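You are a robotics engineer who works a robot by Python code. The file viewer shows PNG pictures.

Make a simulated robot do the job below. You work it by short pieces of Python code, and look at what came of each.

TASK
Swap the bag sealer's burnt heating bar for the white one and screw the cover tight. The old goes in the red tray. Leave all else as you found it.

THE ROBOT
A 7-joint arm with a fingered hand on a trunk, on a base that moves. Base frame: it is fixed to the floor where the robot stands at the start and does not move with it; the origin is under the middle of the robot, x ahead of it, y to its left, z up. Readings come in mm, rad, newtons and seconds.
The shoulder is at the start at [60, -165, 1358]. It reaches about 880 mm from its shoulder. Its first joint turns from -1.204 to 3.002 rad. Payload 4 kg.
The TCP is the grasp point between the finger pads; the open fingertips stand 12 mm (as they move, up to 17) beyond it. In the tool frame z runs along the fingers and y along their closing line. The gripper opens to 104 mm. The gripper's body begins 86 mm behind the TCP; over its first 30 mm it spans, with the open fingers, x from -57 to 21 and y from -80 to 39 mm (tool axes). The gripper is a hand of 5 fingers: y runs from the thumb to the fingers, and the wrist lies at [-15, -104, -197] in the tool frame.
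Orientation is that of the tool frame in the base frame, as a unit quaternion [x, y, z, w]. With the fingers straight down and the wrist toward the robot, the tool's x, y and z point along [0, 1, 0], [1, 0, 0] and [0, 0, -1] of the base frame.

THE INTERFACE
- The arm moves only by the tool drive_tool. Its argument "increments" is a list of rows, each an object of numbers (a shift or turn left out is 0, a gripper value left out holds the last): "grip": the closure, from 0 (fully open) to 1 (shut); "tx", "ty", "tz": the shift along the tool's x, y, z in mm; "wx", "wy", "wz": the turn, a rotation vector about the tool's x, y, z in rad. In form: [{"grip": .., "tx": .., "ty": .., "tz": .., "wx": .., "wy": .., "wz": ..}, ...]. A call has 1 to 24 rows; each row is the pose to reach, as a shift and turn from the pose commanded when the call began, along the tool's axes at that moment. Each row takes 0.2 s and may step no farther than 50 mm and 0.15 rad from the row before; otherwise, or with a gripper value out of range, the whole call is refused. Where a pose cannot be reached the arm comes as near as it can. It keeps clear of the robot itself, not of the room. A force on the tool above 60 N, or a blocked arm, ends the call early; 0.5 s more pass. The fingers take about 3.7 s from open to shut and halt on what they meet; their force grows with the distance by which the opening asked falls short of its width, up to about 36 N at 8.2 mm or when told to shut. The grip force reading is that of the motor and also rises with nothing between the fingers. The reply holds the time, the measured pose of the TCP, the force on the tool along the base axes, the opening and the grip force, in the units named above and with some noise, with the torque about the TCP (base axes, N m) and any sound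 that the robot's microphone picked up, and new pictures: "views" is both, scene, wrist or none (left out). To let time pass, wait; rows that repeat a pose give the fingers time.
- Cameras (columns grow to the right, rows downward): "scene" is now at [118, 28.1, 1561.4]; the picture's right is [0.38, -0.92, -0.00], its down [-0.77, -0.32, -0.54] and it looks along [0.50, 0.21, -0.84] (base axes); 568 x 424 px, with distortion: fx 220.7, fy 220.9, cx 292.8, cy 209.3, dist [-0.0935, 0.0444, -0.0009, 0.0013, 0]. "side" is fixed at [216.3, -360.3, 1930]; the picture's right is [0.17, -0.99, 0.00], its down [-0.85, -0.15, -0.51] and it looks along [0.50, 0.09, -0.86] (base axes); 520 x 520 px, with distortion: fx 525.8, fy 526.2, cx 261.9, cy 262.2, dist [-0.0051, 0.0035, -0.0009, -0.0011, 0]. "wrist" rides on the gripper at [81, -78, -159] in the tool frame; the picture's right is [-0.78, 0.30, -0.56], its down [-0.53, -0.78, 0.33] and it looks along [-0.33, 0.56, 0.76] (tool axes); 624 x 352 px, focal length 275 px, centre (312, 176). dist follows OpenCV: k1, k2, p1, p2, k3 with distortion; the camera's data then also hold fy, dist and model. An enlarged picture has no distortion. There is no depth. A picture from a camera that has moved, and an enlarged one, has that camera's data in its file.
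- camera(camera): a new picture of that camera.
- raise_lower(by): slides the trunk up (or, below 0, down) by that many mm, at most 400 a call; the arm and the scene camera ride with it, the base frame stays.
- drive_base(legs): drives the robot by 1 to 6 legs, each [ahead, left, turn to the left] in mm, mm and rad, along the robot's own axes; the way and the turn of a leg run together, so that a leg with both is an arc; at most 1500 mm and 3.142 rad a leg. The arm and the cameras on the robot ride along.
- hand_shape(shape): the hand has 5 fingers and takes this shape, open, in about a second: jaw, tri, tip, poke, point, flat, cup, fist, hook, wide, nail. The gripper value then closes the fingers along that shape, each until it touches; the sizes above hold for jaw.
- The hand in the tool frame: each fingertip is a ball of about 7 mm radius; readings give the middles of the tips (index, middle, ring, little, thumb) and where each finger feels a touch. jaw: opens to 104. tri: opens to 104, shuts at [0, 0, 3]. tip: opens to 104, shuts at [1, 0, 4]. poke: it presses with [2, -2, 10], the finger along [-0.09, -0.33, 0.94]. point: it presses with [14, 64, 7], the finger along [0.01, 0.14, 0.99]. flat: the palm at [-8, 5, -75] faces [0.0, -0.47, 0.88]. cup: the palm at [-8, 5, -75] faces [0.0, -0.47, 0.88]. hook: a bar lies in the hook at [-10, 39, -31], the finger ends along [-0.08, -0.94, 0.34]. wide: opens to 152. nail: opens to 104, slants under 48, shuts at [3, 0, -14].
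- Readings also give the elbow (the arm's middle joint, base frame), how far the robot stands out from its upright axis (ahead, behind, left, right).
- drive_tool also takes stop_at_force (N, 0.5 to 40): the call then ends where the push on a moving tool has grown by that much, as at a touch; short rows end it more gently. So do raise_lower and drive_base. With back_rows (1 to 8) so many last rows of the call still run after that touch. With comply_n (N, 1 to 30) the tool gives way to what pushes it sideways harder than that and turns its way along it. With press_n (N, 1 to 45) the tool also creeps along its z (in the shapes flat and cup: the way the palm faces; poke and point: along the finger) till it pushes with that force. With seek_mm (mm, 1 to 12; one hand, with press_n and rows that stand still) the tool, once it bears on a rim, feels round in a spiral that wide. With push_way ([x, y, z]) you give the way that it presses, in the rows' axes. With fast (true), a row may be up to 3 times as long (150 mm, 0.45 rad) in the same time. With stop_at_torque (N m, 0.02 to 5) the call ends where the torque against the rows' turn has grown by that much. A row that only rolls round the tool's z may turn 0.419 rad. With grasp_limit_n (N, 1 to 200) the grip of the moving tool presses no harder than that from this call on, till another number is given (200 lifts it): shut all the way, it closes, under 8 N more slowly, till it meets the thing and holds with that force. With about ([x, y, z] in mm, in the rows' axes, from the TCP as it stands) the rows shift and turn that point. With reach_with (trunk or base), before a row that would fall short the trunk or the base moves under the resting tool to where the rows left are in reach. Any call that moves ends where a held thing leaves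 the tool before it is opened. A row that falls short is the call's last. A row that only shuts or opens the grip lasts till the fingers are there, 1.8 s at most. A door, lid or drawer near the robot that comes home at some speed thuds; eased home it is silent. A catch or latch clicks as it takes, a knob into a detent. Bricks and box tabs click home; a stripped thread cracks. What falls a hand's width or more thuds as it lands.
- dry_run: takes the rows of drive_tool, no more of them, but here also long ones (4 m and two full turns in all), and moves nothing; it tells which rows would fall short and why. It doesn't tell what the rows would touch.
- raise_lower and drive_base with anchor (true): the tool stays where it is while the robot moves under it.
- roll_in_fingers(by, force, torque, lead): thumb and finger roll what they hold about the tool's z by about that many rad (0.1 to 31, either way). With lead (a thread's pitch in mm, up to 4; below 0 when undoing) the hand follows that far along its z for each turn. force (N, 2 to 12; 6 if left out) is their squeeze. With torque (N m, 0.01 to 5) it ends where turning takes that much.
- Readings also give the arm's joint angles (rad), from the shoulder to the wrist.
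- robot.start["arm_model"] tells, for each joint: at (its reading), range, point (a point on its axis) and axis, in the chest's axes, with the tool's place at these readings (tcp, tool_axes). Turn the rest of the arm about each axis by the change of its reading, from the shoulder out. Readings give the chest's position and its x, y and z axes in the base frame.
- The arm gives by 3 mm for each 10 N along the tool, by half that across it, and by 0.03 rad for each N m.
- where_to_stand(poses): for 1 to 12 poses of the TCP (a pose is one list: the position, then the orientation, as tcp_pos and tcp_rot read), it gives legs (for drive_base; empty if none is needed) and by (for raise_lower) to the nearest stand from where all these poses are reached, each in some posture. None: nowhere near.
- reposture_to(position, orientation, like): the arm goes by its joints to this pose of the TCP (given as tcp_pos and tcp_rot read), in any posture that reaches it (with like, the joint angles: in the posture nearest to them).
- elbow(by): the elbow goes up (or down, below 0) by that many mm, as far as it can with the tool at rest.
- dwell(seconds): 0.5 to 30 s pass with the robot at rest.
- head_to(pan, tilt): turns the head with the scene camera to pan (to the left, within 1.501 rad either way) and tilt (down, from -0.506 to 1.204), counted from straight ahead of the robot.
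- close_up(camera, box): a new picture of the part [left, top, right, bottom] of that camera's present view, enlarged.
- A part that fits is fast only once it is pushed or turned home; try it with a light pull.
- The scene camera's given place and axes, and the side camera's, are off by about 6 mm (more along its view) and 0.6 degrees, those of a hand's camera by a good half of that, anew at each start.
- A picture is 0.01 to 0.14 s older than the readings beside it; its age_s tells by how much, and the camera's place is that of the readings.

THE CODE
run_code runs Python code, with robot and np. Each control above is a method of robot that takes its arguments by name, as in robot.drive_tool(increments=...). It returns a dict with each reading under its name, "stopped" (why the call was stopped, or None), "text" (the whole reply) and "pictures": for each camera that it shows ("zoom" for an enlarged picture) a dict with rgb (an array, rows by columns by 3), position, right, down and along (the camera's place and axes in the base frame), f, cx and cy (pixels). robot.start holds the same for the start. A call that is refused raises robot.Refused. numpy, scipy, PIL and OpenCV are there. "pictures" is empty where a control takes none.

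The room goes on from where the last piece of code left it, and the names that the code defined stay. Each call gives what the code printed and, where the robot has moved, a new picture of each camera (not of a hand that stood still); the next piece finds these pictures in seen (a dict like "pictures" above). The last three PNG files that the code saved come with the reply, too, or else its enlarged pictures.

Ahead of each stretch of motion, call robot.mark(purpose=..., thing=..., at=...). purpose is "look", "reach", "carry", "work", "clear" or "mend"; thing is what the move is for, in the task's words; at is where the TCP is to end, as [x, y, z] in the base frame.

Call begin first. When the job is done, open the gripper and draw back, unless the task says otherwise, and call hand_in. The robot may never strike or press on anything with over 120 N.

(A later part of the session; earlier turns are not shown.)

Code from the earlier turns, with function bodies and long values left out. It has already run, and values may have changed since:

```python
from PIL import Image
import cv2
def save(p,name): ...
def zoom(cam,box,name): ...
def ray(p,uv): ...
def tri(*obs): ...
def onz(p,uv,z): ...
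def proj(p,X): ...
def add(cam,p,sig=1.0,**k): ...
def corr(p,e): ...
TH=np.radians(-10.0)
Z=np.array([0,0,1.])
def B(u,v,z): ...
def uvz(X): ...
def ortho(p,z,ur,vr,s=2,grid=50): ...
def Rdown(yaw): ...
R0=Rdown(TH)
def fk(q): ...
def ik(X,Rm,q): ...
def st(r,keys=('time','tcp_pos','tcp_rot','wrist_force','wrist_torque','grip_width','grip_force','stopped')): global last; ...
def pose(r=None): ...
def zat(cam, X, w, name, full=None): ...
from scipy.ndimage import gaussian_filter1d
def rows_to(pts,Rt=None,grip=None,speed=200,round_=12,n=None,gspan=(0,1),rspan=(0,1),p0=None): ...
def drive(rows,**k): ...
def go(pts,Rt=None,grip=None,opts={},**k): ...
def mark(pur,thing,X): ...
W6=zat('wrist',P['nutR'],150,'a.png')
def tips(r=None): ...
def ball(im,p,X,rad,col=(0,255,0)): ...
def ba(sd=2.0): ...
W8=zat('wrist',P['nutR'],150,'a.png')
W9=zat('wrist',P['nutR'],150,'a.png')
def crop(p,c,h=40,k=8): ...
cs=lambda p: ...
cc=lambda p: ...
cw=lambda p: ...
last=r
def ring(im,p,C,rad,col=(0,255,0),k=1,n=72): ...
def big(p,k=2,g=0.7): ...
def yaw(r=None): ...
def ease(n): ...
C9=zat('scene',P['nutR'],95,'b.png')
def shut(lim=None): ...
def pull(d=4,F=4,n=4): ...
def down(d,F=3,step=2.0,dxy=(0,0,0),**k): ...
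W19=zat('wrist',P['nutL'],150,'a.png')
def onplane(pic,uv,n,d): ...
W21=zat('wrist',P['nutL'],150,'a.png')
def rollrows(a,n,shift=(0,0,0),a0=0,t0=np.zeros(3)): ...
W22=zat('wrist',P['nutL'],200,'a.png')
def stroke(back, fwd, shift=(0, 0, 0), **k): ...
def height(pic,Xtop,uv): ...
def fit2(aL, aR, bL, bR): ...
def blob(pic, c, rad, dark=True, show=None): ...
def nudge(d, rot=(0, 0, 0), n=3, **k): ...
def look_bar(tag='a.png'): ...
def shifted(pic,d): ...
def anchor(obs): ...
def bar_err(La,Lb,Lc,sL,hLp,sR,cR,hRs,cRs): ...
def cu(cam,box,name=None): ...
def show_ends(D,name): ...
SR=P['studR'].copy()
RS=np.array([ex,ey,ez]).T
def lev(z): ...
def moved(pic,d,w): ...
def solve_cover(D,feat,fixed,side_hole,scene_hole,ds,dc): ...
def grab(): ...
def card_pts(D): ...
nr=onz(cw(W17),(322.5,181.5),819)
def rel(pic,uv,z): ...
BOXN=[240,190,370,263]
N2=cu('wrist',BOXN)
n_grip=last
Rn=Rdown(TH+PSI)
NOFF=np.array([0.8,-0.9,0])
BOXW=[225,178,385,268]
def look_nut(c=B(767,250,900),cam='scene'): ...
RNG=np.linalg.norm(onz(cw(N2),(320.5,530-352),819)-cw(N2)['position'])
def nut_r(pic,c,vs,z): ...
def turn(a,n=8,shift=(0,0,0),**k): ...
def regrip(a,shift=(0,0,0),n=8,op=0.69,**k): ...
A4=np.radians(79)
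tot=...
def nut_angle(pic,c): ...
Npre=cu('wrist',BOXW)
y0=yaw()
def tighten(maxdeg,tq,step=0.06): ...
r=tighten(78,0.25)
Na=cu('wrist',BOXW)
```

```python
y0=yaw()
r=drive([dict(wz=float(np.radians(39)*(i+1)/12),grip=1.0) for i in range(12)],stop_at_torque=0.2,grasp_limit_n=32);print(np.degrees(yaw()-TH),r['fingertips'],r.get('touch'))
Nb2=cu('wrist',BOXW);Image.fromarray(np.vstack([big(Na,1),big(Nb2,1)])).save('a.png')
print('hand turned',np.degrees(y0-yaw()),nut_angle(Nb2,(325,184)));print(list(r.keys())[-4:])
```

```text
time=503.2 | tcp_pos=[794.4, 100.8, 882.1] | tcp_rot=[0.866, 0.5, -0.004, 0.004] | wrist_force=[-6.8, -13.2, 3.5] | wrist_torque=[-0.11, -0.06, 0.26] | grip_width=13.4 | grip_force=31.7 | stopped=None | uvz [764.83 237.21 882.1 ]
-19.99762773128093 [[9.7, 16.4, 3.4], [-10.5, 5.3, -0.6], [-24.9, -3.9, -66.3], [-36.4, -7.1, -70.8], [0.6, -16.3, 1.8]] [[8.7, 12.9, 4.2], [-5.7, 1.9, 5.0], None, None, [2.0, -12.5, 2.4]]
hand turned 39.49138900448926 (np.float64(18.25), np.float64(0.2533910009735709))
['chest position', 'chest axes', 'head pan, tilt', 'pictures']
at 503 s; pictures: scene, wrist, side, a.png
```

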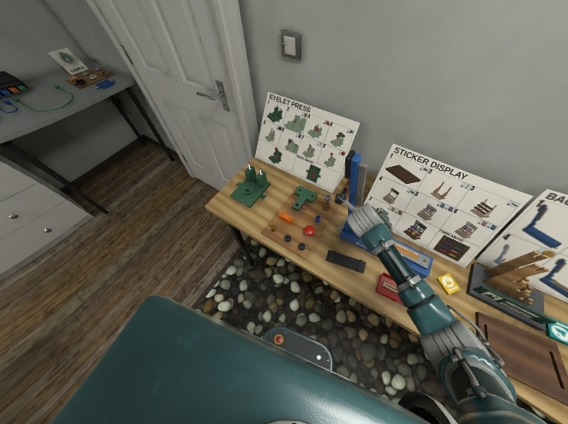

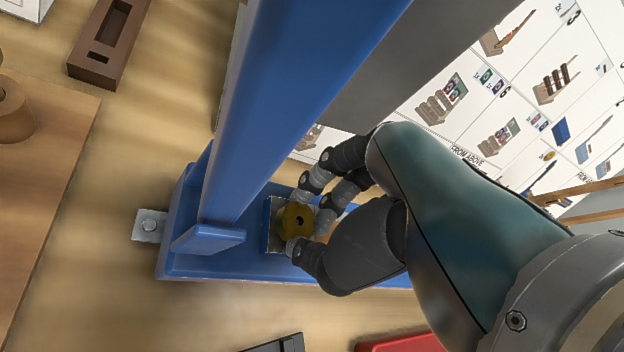

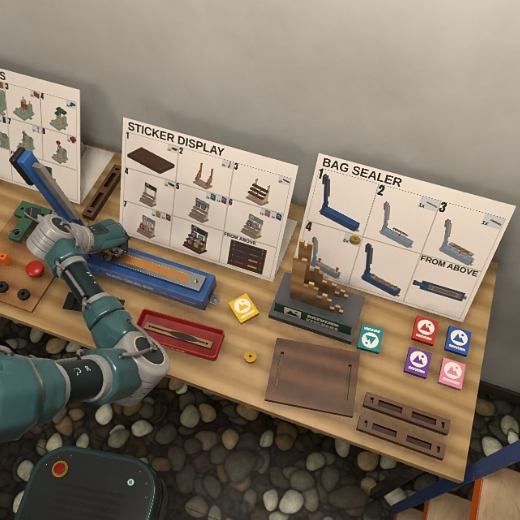

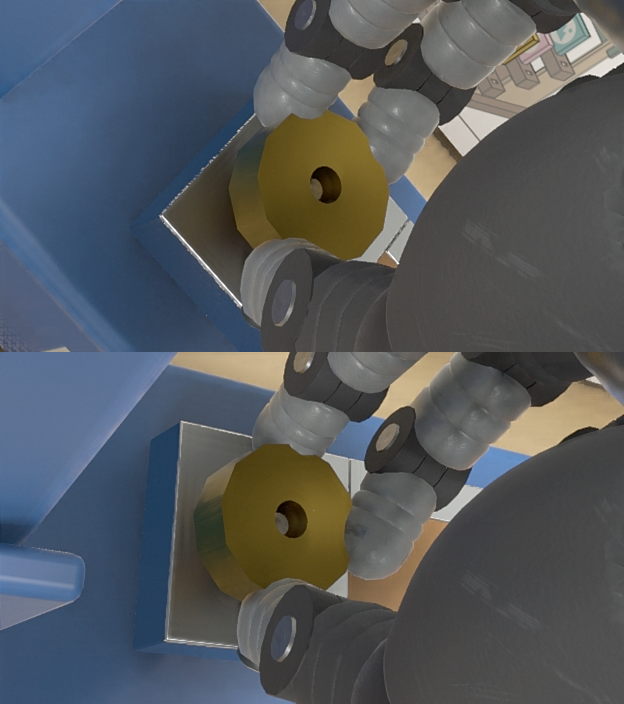

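```python
print(nut_angle(Nb2,(290.5,167)),nut_angle(Na,(325.5,185)),nut_angle(Npre,(320,187)))
r=drive([{'grip':0.66}]);print(r['fingertips'],r.get('touch'))
N5=cu('wrist',BOXW)
def hole_of(pic,X=None):
    g=cv2.GaussianBlur(pic['rgb'].astype('f4'),(0,0),1);y=(g[...,0]+g[...,1])/2
    sc=cv2.GaussianBlur(y,(0,0),11)/(cv2.GaussianBlur(y,(0,0),26)+1);s_=sc[140:225,270:365];k=np.unravel_index(s_.argmin(),s_.shape)
    return blob(pic,(k[1]+270-2,k[0]+140),17)[0]
h=hole_of(N5);print(h,nut_angle(N5,h))
def top_view(pic,c,s=12):
    w=cw(pic);c=blob(pic,c,17)[0];o,d=ray(w,c);C=uvz(o+d*RNG)
    im=ortho(w,C[2],(C[0]-17,C[0]+17),(C[1]-17,C[1]+17),s,grid=0)[:400,:400];im=np.ascontiguousarray((255*(im/255.)**.6).astype('u1'))
    for t in np.radians(np.arange(0,360,30)): cv2.line(im,(int(204+150*np.cos(t)),int(204+150*np.sin(t))),(int(204+160*np.cos(t)),int(204+160*np.sin(t))),(255,0,0),1)
    return im
Image.fromarray(np.vstack([np.hstack([top_view(W21,(313,173.5)),top_view(Npre,(320,187))]),np.hstack([top_view(Na,(325.5,185)),top_view(N5,h)])])).save('a.png')
```

```text
(np.float64(16.75), np.float64(0.16491378474845114)) (np.float64(5.0), np.float64(0.18865833256432082)) (np.float64(23.5), np.float64(0.1575708003418043))
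time=506.0 | tcp_pos=[794.2, 98.3, 881.7] | tcp_rot=[0.864, 0.503, -0.007, 0.006] | wrist_force=[0.6, -0.5, 0.0] | wrist_torque=[0.03, 0.02, -0.01] | grip_width=35.6 | grip_force=0.0 | stopped=None | uvz [765.06 234.72 881.7 ]
[[9.2, 25.2, 3.8], [-8.7, 23.6, 3.2], [-25.1, -7.8, -57.3], [-37.1, -7.1, -63.7], [-0.7, -25.8, 3.3]] None
[282.47 161.42] (np.float64(16.75), np.float64(0.0961979876116091))
at 506 s; pictures: scene, wrist, side, a.png
```

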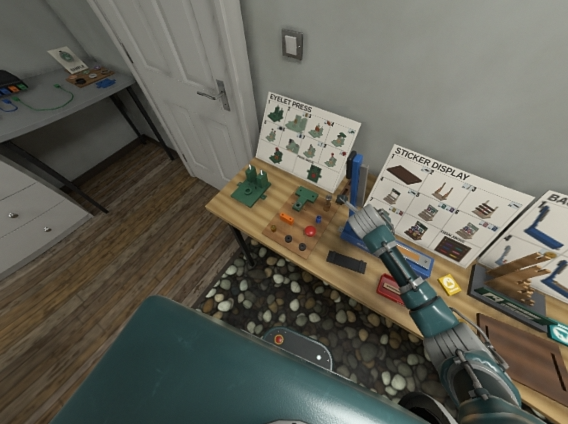

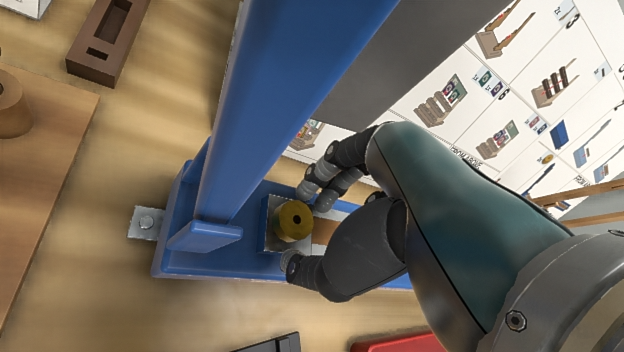

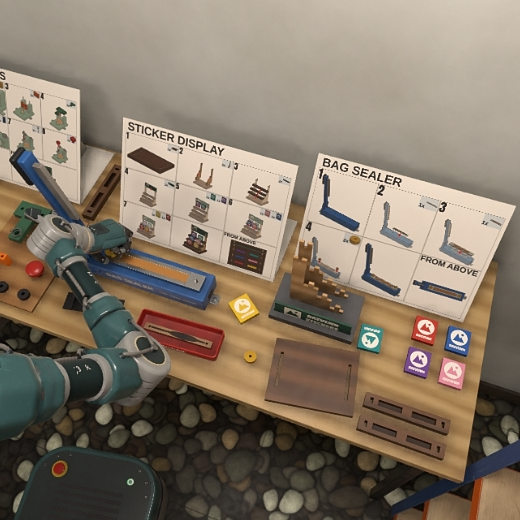

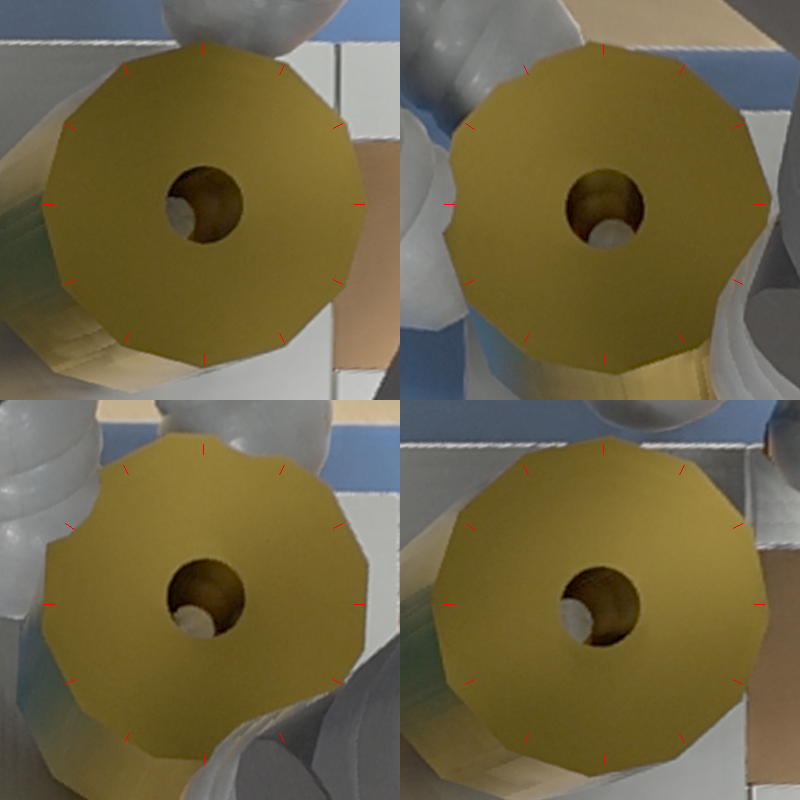

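```python
def stud_depth(pic,c,rad=17,rs=2.25):
    w=cw(pic);c,axs=blob(pic,c,rad);o,d=ray(w,c)
    C=o+d*RNG
    # scale by the hole's size
    ts=np.linspace(0,2*np.pi,40);el=cv2.fitEllipse(np.array([proj(w,C+3.3*np.array([np.cos(t),np.sin(t),0])) for t in ts],'f4'))[1]
    k=np.sqrt(el[0]*el[1]/(axs[0]*axs[1]));C=o+d*RNG*k
    b=cv2.GaussianBlur(pic['rgb'][...,2].astype('f4'),(0,0),0.5);az=np.arctan2(d[1],d[0]);out=[]
    hs=np.arange(2,8,0.02)
    for h in hs:
        v=0
        for r_,sg in ((rs-.15,1),(rs+.15,-1)):
            uv=np.array([proj(w,C-h*Z+r_*np.array([np.cos(t),np.sin(t),0])) for t in az+np.radians(np.arange(-50,51,5))],'f4')
            v+=sg*cv2.remap(b,uv[None,:,0],uv[None,:,1],cv2.INTER_CUBIC).mean()
        out.append(v)
    return round(hs[np.argmax(gaussian_filter1d(out,4))],2),round(k,3)
print('first L',stud_depth(W19,(318.5,184.5)),stud_depth(W21,(313,173.5)),'after 1 stroke',stud_depth(W22,(318,180),13))
print('first R',stud_depth(W6,(310.5,171)),stud_depth(W8,(317,179.5)),'after 1 turn',stud_depth(W9,(315.5,179)))
print('now',stud_depth(Npre,(320,187)),stud_depth(Na,(325.5,185)),stud_depth(Nb2,(290.5,167)),stud_depth(N5,h))
```

```text
first L (np.float64(5.36), np.float64(1.155)) (np.float64(4.84), np.float64(1.025)) after 1 stroke (np.float64(4.6), np.float64(0.974))
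first R (np.float64(4.82), np.float64(1.094)) (np.float64(4.9), np.float64(0.991)) after 1 turn (np.float64(6.28), np.float64(1.042))
now (np.float64(5.24), np.float64(1.044)) (np.float64(3.82), np.float64(0.918)) (np.float64(4.86), np.float64(1.011)) (np.float64(5.42), np.float64(1.04))
at 506 s; pictures: none, as the robot has not moved
```

```python
def stud_depth(pic,c,ztop):
    w=cw(pic);C=onz(w,c,ztop);o,d=ray(w,c);az=np.arctan2(d[1],d[0]);e1=np.array([np.cos(az),np.sin(az),0]);e2=np.cross(Z,e1)
    im=cv2.GaussianBlur(pic['rgb'].astype('f4'),(0,0),0.5)
    def edge(ch,Cc,r_,span):
        ts=np.radians(np.arange(-span,span+1,5));v=0
        for rr_,sg in ((r_-.15,1),(r_+.15,-1)):
            uv=np.array([proj(w,Cc+rr_*(e1*np.cos(t)+e2*np.sin(t))) for t in ts],'f4');v+=sg*cv2.remap(im[...,ch].copy(),uv[None,:,0],uv[None,:,1],cv2.INTER_CUBIC).mean()
        return v
    from scipy.optimize import minimize
    x=minimize(lambda x:edge(1,C+x[0]*e1+x[1]*e2,x[2],115),[0,0,3.3],method='Nelder-Mead',options=dict(initial_simplex=[[0,0,3.3],[.15,0,3.3],[0,.15,3.3],[0,0,3.45]])).x
    C=C+x[0]*e1+x[1]*e2+(x[2]-3.3)*e1;hs=np.arange(2,8,0.04)
    return float(round(hs[np.argmax(gaussian_filter1d([edge(2,C-h*Z,2.25,50) for h in hs],3))],2)),float(round(x[2],2))
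print('first L',stud_depth(W19,(318.5,184.5),887),stud_depth(W21,(313,173.5),887),'after 1 stroke',stud_depth(W22,(318,180),887))
print('first R',stud_depth(W6,(310.5,171),886),stud_depth(W8,(317,179.5),886),'after 1 turn',stud_depth(W9,(315.5,179),887))
print('now',stud_depth(Npre,(320,187),887),stud_depth(Na,(325.5,185),887),stud_depth(Nb2,(290.5,167),887),stud_depth(N5,h,887))
```

```text
first L (4.84, 3.29) (4.8, 3.3) after 1 stroke (5.04, 3.31)
first R (4.88, 3.29) (4.92, 3.34) after 1 turn (5.84, 3.31)
now (4.68, 3.28) (4.64, 3.3) (4.6, 3.3) (4.72, 3.28)
at 506 s; pictures: none, as the robot has not moved
```

```python
T=nr.copy();T[2]=838
p=pose()[0]
mark('reach','right cover nut',T-23*Z)
r=go([p+38*Z,B(740,170,930),B(670,-110,895),T+30*Z,T],R0,grip=0.64,rspan=(0.04,0.5),speed=220,round_=10)
print(r['fingertips'],pose()[1][:,2]*1000,r['joint angles'])
W68=zat('wrist',nr,150,'a.png');print(proj(cw(W68),nr))
Cref=zat('scene',B(767,30,900),95,'b.png');Sref=zat('side',B(767,30,900),87,'c.png')
```

```text
time=509.8 | tcp_pos=[623.5, -246.6, 830.6] | tcp_rot=[0.767, 0.641, 0.008, -0.006] | wrist_force=[-0.4, 0.5, -0.2] | wrist_torque=[-0.03, 0.01, 0.0] | grip_width=37.3 | grip_force=0.0 | stopped=None | uvz [ 656.85 -134.58  830.6 ]
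[[9.1, 25.7, 4.6], [-9.3, 25.4, 3.0], [-25.2, -7.5, -55.0], [-35.7, -7.7, -61.5], [-0.7, -25.8, 3.3]] [   4.58   19.47 -999.8 ] [-0.246, 1.337, -0.634, 1.693, 0.047, -0.365, 1.496]
[312.75 175.92]
at 510 s; pictures: scene, wrist, side, a.png, b.png, c.png
```

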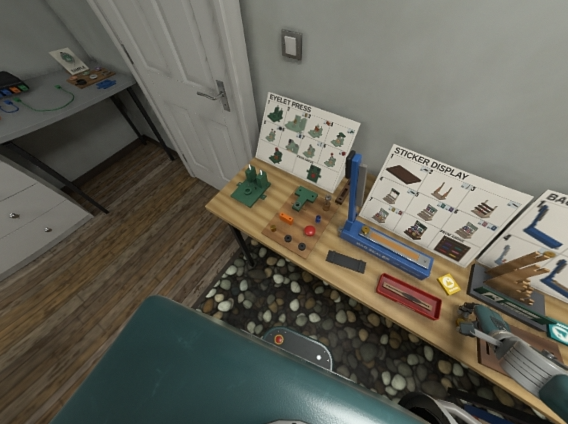

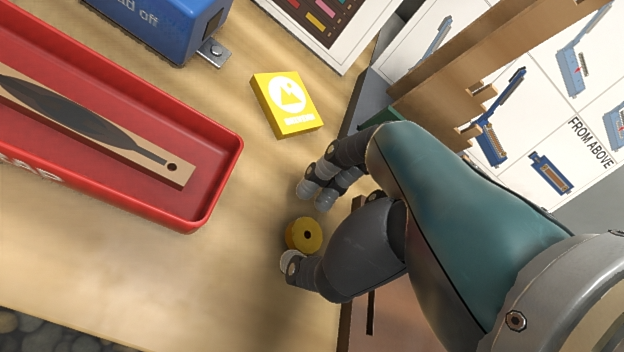

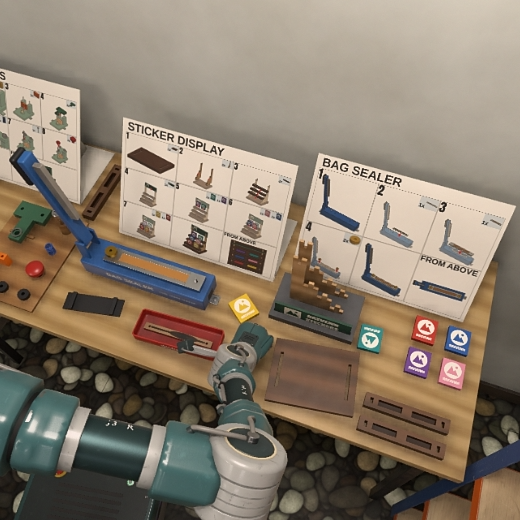

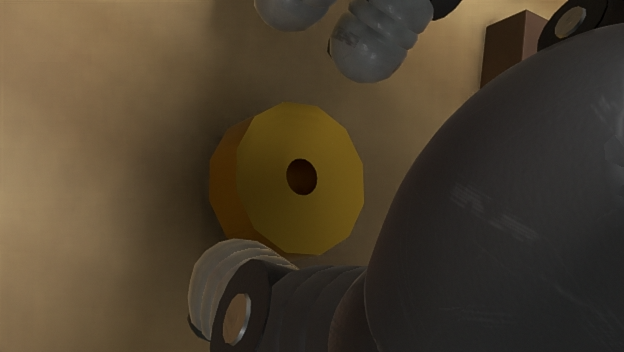

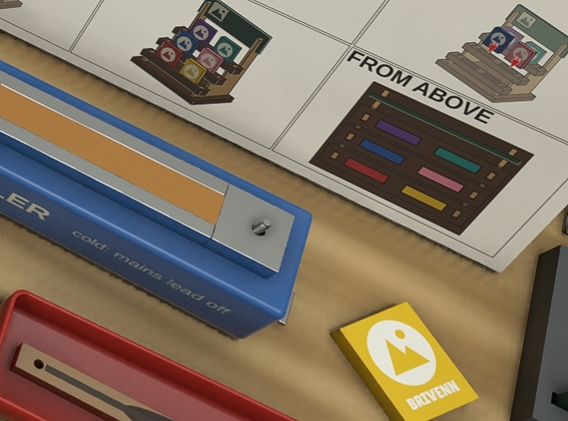

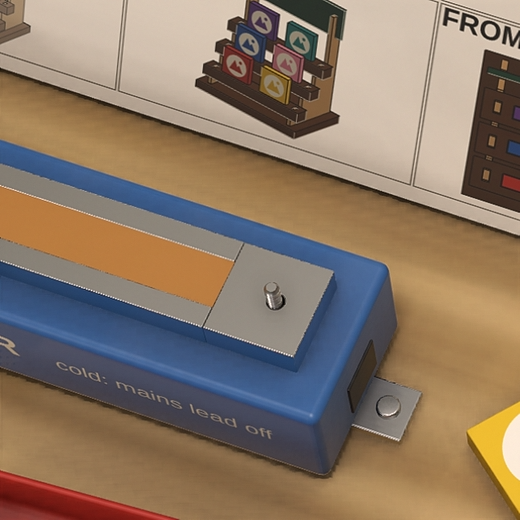

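```python
CAMT=np.array([81,-78.3,-158.5])
def off(pic,uv,z,rr): return onz(cw(pic),uv,z)-(pic['position']-pose(rr)[1]@CAMT)
o_ref=off(N2,(320.5,178),819,n_grip);d=off(W68,(301.5,177),818.5,last)-o_ref;print(uvz(o_ref),uvz(d))
p=pose()[0];T=p+d
mark('reach','right cover nut',T)
r=go([T+13*Z,T],R0,n=7,round_=3,rspan=(0,.6),opts=dict(stop_at_force=4));print(r.get('touch'),pose()[1][:,2]*1000)
N6=cu('wrist',BOXN);save(dict(rgb=big(N6,1)),'a.png')
```

```text
[-2.16 -0.06  4.9 ] [  2.1   -9.24 -14.4 ]
time=511.6 | tcp_pos=[625.9, -255.1, 817.0] | tcp_rot=[0.768, 0.64, 0.002, -0.001] | wrist_force=[0.1, -0.1, 0.2] | wrist_torque=[0.03, -0.02, 0.0] | grip_width=37.3 | grip_force=0.1 | stopped=None | uvz [ 660.69 -142.54  817.  ]
None [   1.79    4.1  -999.99]
at 512 s; pictures: scene, wrist, side, a.png
```

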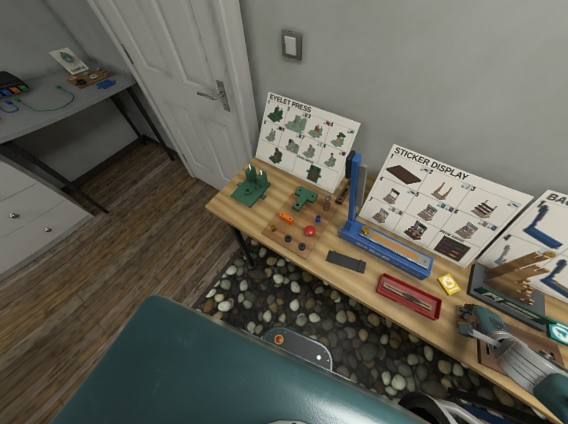

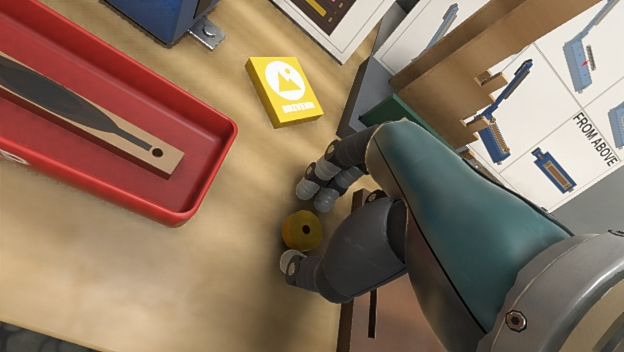

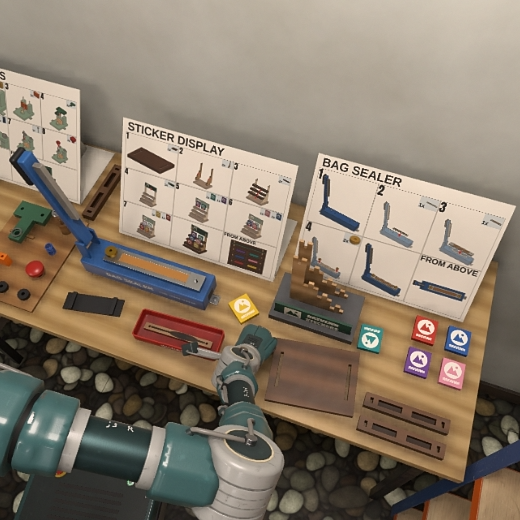

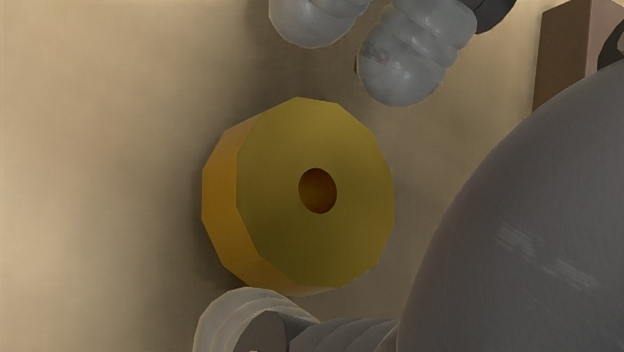

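```python
r=drive([{'ty':-0.8,'tz':1.3,'grip':0.69},{'ty':-0.8,'tz':1.3,'grip':1.0}],grasp_limit_n=10);print(r['fingertips'],r.get('touch'))
N7=cu('wrist',BOXN);n_grip2=last;save(dict(rgb=big(N7,1)),'c.png')
if r['grip_width']>14 and r.get('touch') and all(r['touch'][i] for i in (0,1,4)):
    T=B(766.2,27.9,0)-Rn@NOFF
    mark('carry','right cover nut',T+886*Z)
    p=pose()[0]
    r=go([p+70*Z,B(720,-50,920),T+920*Z,T+902*Z],Rn,rspan=(0.15,0.9),speed=130,round_=8,n=23)
    print(r['fingertips'],np.degrees(yaw()-TH),pose()[1][:,2]*1000,r['joint angles'])
    Na,Nb=look_nut(B(767,30,900))
    c0=proj(cc(Cref),SR);print(c0)
    Image.fromarray(np.hstack([crop(Cref,c0,60,5),crop(Nb,c0,60,5)])).save('b.png')
```

```text
time=514.3 | tcp_pos=[624.5, -255.8, 814.0] | tcp_rot=[0.768, 0.64, 0.002, -0.001] | wrist_force=[1.0, 0.4, 0.1] | wrist_torque=[-0.01, 0.0, 0.02] | grip_width=20.3 | grip_force=9.3 | stopped=None | uvz [ 659.43 -143.47  814.  ]
[[8.3, 15.3, 3.8], [-7.4, 18.6, 4.4], [-25.3, -6.1, -65.6], [-36.6, -5.0, -70.0], [-0.4, -17.7, 2.8]] [[6.0, 11.8, 3.5], [-7.1, 13.1, 2.8], None, None, [-0.5, -11.1, 3.1]]
time=519.5 | tcp_pos=[758.8, -103.8, 903.4] | tcp_rot=[0.129, 0.992, -0.004, 0.002] | wrist_force=[0.1, -0.4, -1.3] | wrist_torque=[-0.01, 0.0, -0.02] | grip_width=20.4 | grip_force=9.9 | stopped=None | uvz [765.3   29.54 903.4 ]
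[[8.3, 15.3, 3.8], [-8.7, 18.8, 2.7], [-24.9, -3.5, -66.3], [-36.6, -5.0, -70.0], [-0.4, -17.7, 2.8]] 85.18057058223474 [   2.93   -8.45 -999.96] [0.616, 0.988, -0.897, 1.318, 1.796, -1.054, -1.353]
[266.96 221.85]
at 519 s; pictures: scene, wrist, side, c.png, a.png, b.png
```

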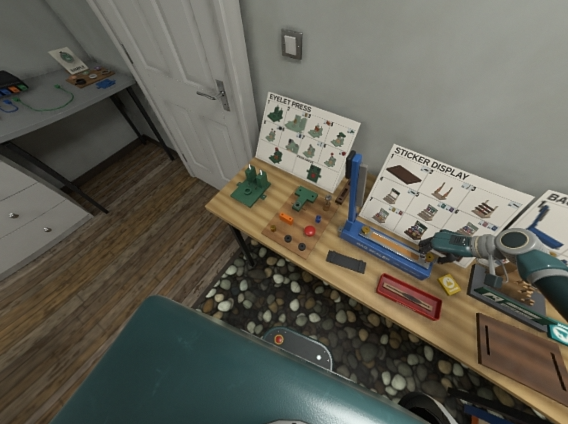

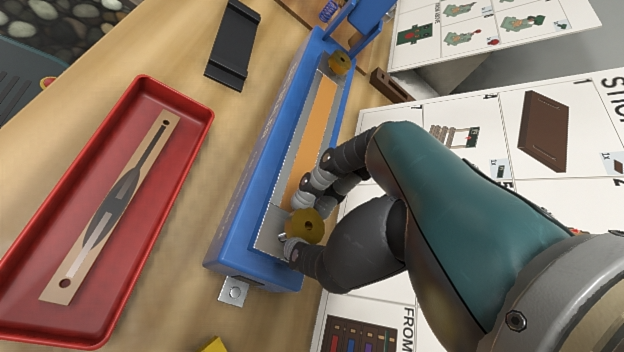

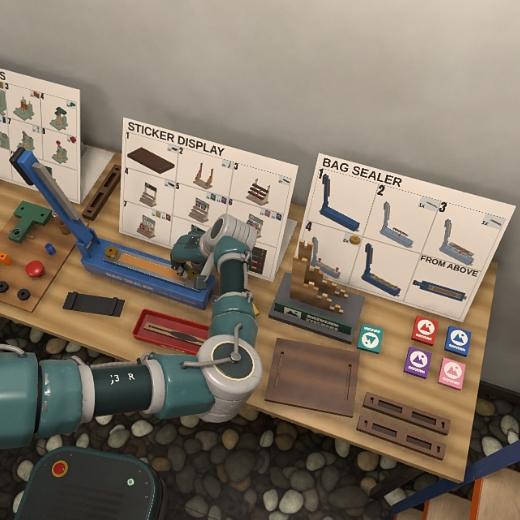

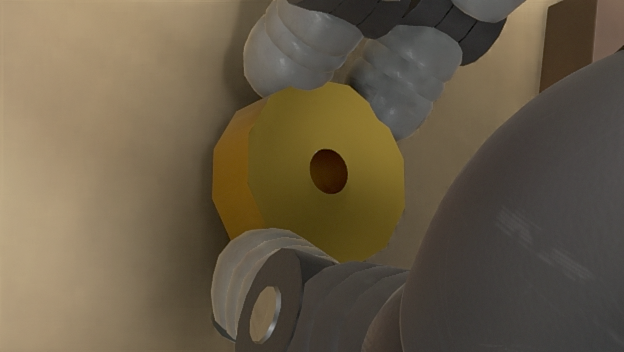

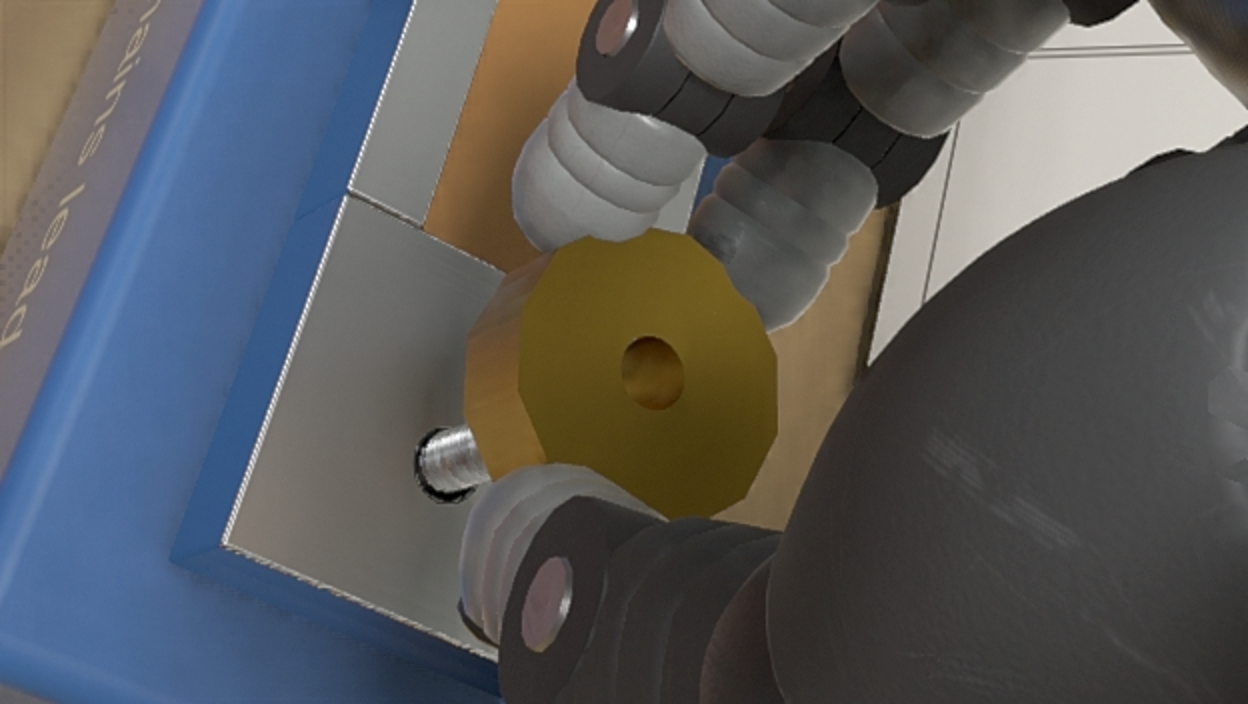

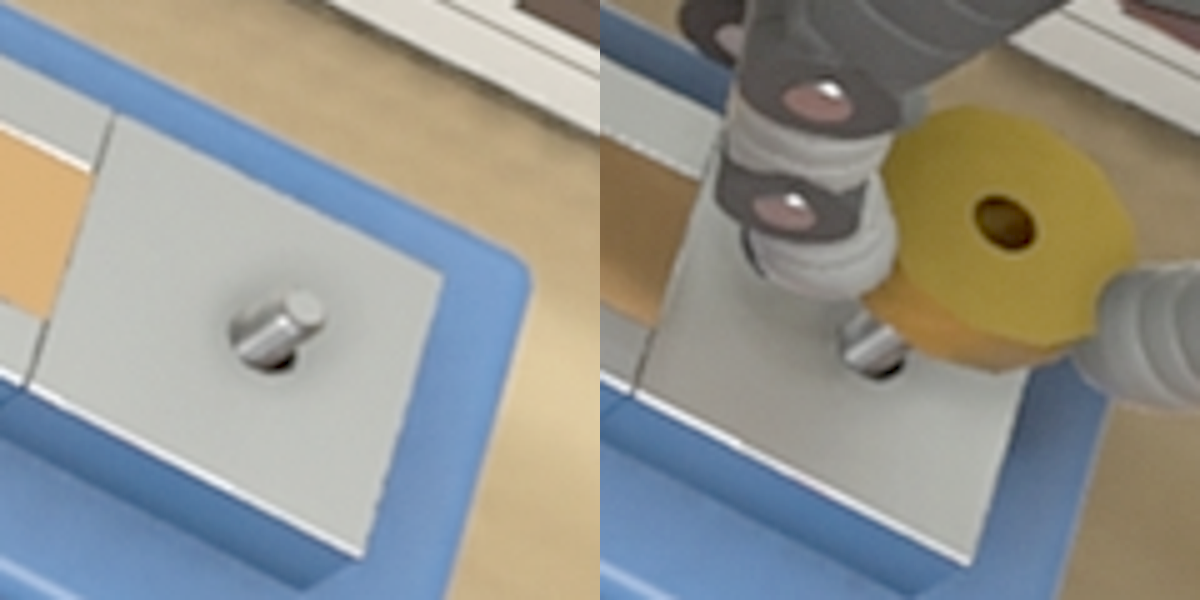

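```python
a=cw(Na);org=np.floor(c0)-60
ch=SR-11.5*Z+B(0,-0.7,0)
pts=[((111.3,271.8),ch+RS@[-19.8,-16,0]),((174.3,95.3),ch+RS@[-19.8,22,0]),((222.3,229.3),SR-11.5*Z)]
RNG2=np.linalg.norm(onz(cw(N7),(328.5,171.5),818.5)-cw(N7)['position']);print(RNG,RNG2)
o,d=ray(a,(326,186.3));X=o+d*RNG2
es=[uvz(X-(onz(a,uv,Q[2])-Q)-SR) for uv,Q in pts];print(es)
a2=shifted(a,pts[2][1]-onz(a,pts[2][0],pts[2][1][2]));b2=shifted(cc(Nb),anchor([(cc(Nb),org+np.array([311,316])/5,SR)]))
Xt,e=tri((a2,(326,186.3)),(b2,org+np.array([405,223])/5));print('tri',uvz(Xt-SR),e)
err=(np.mean(es,0)+uvz(Xt-SR))/2;print(err)
if np.linalg.norm((np.mean(es,0)-uvz(Xt-SR))[:2])<1.2:
    r=down(err[2]-3,F=3,step=1.9,dxy=B(-err[0],-err[1],0));print(r['fingertips'],r.get('touch'))
    Na,Nb=look_nut(B(767,30,900))
    Image.fromarray(np.hstack([crop(Nb,c0,60,5),crop(C9,proj(cc(C9),SR),60,5)])).save('b.png')
```

```text
192.2955431447764 194.56908415132284
[array([ 0.49,  2.1 , 23.94]), array([ 0.54,  2.17, 23.94]), array([ 1.15,  2.44, 23.94])]
tri [ 0.87  2.2  24.5 ] [0.02 0.02]
[ 0.8   2.22 24.22]
time=522.2 | tcp_pos=[759.1, -104.9, 887.1] | tcp_rot=[0.13, 0.992, -0.004, 0.003] | wrist_force=[-0.4, -1.3, 2.0] | wrist_torque=[0.03, 0.02, 0.02] | grip_width=20.5 | grip_force=10.1 | stopped=stopped in row 11: the force on the tool changed by as much as was asked; the commanded pose now lies on the row's line, as far along as the tool got | uvz [765.78  28.51 887.1 ]
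[[8.3, 15.3, 3.8], [-8.7, 18.8, 2.7], [-24.9, -3.5, -66.3], [-36.6, -5.0, -70.0], [-0.4, -17.7, 2.8]] [[6.5, 11.1, 3.7], [-8.3, 13.7, 3.8], None, None, [0.3, -12.3, 2.7]]
at 522 s; pictures: scene, wrist, side, a.png, b.png
```

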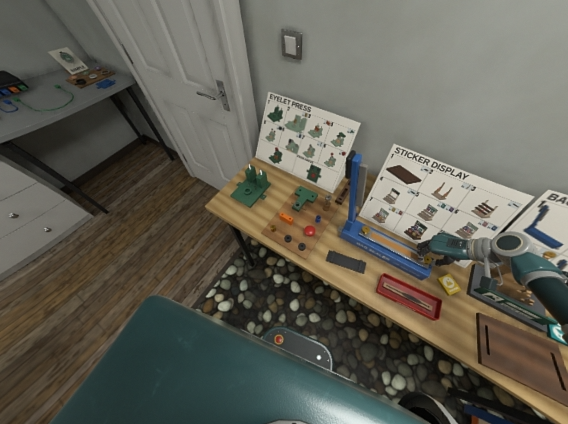

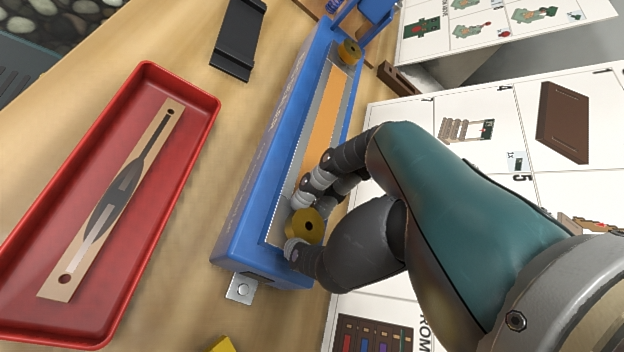

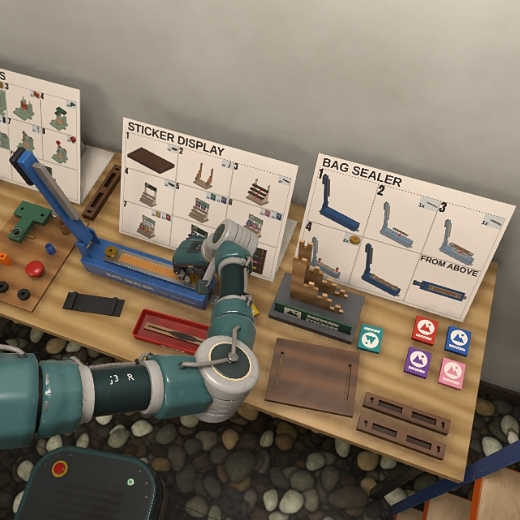

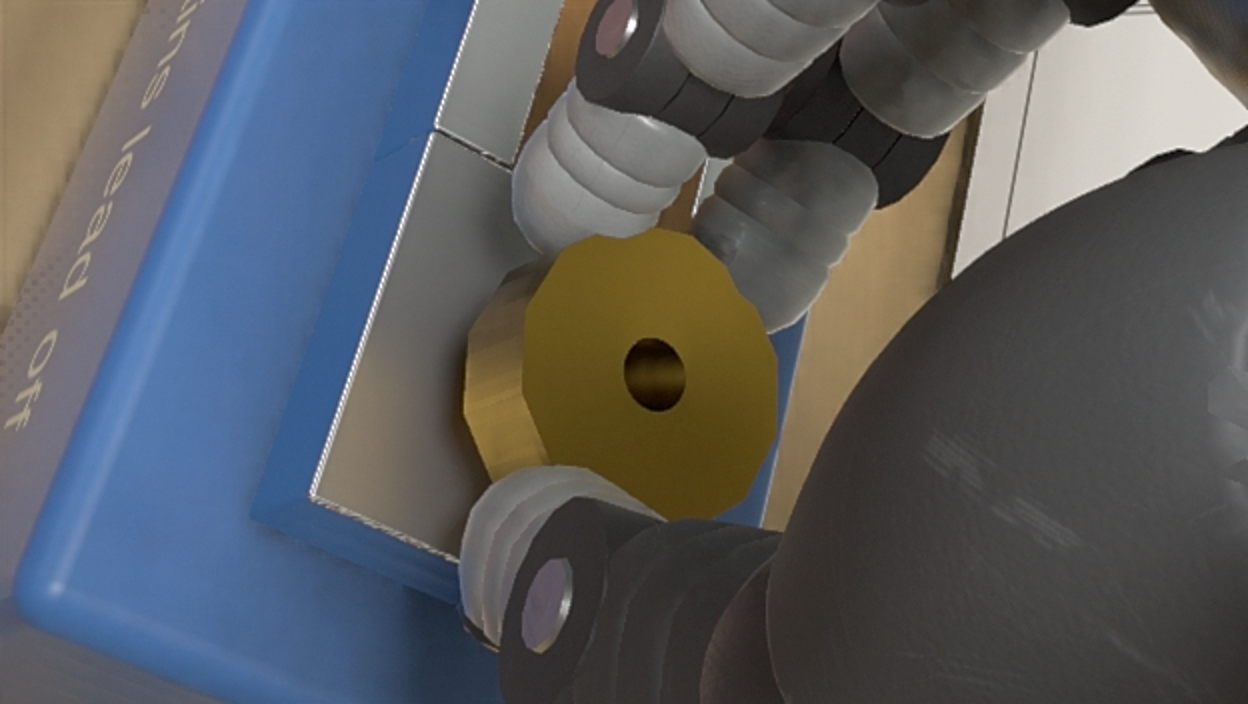

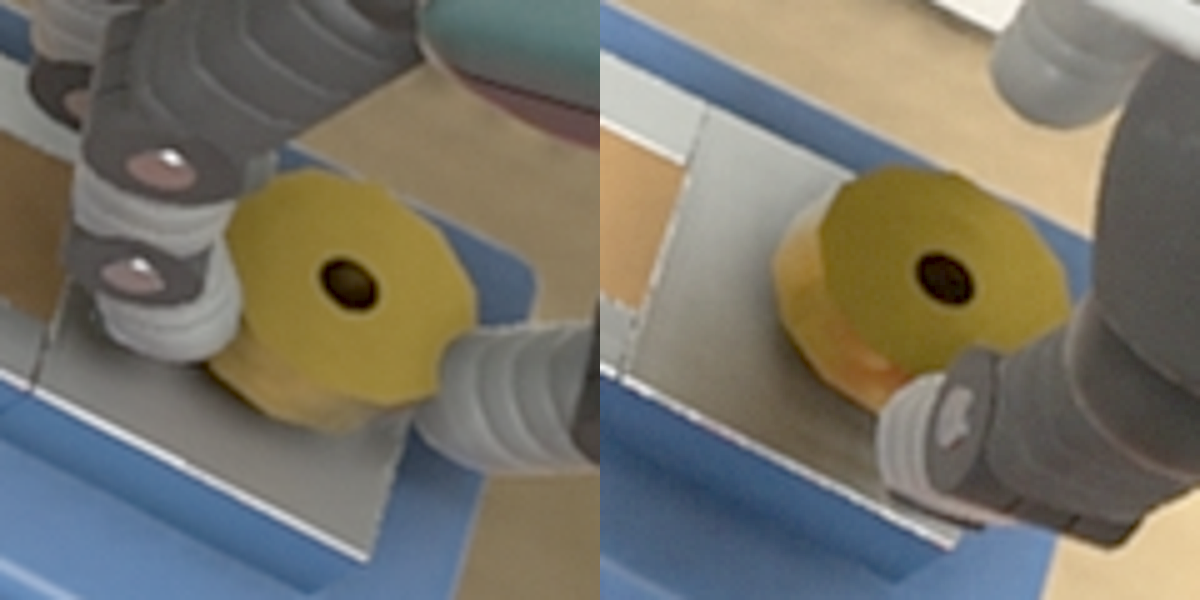

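```python
mark('work','right cover nut',B(766.2,28,882))
r=turn(np.radians(120),10,press_n=2.5,stop_at_torque=0.2,grasp_limit_n=12);tot=120
A5=np.radians(150)
for i in range(4):
    if r['stopped'] or r['grip_width']<14: break
    regrip(-A5,Z*(1.5 if i<2 else 0.0),n=11,op=0.68)
    y0=yaw()
    r=turn(A5,11,press_n=2.0,stop_at_torque=0.2) if i<1 else turn(A5,11,-0.42*Z,stop_at_torque=0.15)
    tot+=np.degrees(y0-yaw())
Na=cu('wrist',BOXW);save(dict(rgb=big(Na,1)),'a.png');print(tot,r['joint angles'])
```

```text
time=524.6 | tcp_pos=[760.1, -105.3, 886.4] | tcp_rot=[0.923, 0.384, 0.003, 0.004] | wrist_force=[3.1, 1.7, 2.3] | wrist_torque=[-0.04, -0.06, 0.02] | grip_width=19.1 | grip_force=11.5 | stopped=None | uvz [766.84  28.29 886.4 ]
   turn -34.8 [8.3, 15.3, 3.8] [0.9, -17.2, 2.9] [[6.0, 11.4, 3.6], [-7.3, 14.1, 3.7], None, None, [1.0, -12.4, 3.2]] []
time=531.4 | tcp_pos=[757.4, -105.9, 885.4] | tcp_rot=[-0.13, 0.992, -0.005, 0.002] | wrist_force=[1.0, -0.7, 0.5] | wrist_torque=[-0.01, 0.02, -0.02] | grip_width=18.9 | grip_force=12.0 | stopped=None | uvz [764.28  27.23 885.4 ]
time=534.1 | tcp_pos=[759.2, -103.7, 884.5] | tcp_rot=[0.923, 0.385, 0.007, 0.002] | wrist_force=[6.2, 0.2, 1.9] | wrist_torque=[0.02, -0.08, 0.02] | grip_width=19.5 | grip_force=12.7 | stopped=None | uvz [765.67  29.71 884.5 ]
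   turn -34.7 [9.0, 15.5, 3.5] [1.6, -17.0, 1.9] [[7.2, 12.0, 5.0], [-6.7, 12.7, 3.7], None, None, [0.0, -12.1, 1.7]] []
time=540.4 | tcp_pos=[757.1, -103.8, 884.9] | tcp_rot=[-0.133, 0.991, 0.0, 0.002] | wrist_force=[-0.7, -0.2, -0.3] | wrist_torque=[0.01, 0.01, 0.0] | grip_width=19.5 | grip_force=12.4 | stopped=None | uvz [763.62  29.25 884.9 ]
time=543.1 | tcp_pos=[761.0, -105.9, 886.0] | tcp_rot=[0.922, 0.387, 0.006, 0.006] | wrist_force=[7.4, -0.2, 0.0] | wrist_torque=[0.0, -0.03, 0.02] | grip_width=18.4 | grip_force=12.0 | stopped=None | uvz [767.83  27.86 886.  ]
   turn -34.5 [10.0, 15.0, 4.5] [2.4, -18.9, 3.3] [[7.7, 11.8, 4.4], [-6.8, 13.1, 3.7], None, None, [2.0, -14.4, 2.8]] []
time=549.8 | tcp_pos=[758.2, -103.1, 884.6] | tcp_rot=[-0.134, 0.991, -0.003, 0.001] | wrist_force=[-1.5, 1.6, -0.4] | wrist_torque=[0.02, 0.0, 0.03] | grip_width=21.3 | grip_force=7.9 | stopped=None | uvz [764.58  30.13 884.6 ]
time=552.6 | tcp_pos=[760.2, -106.4, 883.2] | tcp_rot=[0.923, 0.385, 0.006, 0.006] | wrist_force=[7.9, -1.5, -0.3] | wrist_torque=[-0.01, 0.0, 0.04] | grip_width=18.1 | grip_force=12.0 | stopped=None | uvz [767.13  27.22 883.2 ]
   turn -34.7 [9.8, 15.0, 3.4] [1.3, -18.3, 3.1] [[7.0, 12.5, 3.6], [-7.0, 12.4, 4.3], None, None, [0.9, -11.6, 3.1]] []
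time=559.2 | tcp_pos=[757.8, -103.8, 884.1] | tcp_rot=[-0.132, 0.991, -0.001, 0.0] | wrist_force=[-1.1, 0.6, 0.3] | wrist_torque=[0.02, 0.0, -0.05] | grip_width=17.3 | grip_force=8.0 | stopped=None | uvz [764.31  29.37 884.1 ]
time=561.8 | tcp_pos=[760.9, -105.0, 884.1] | tcp_rot=[0.922, 0.387, 0.008, 0.004] | wrist_force=[8.7, 1.1, -0.1] | wrist_torque=[0.01, -0.02, 0.01] | grip_width=15.8 | grip_force=12.1 | stopped=None | uvz [767.57  28.72 884.1 ]
   turn -34.5 [9.8, 14.2, 4.3] [0.9, -18.7, 2.9] [[8.3, 10.5, 3.9], [-7.6, 11.7, 4.7], None, None, [-0.3, -12.9, 2.6]] []
719.1608628543486 [0.079, 0.429, -0.202, 1.754, -0.124, -1.381, 1.058]
at 562 s; pictures: scene, wrist, side, a.png
```

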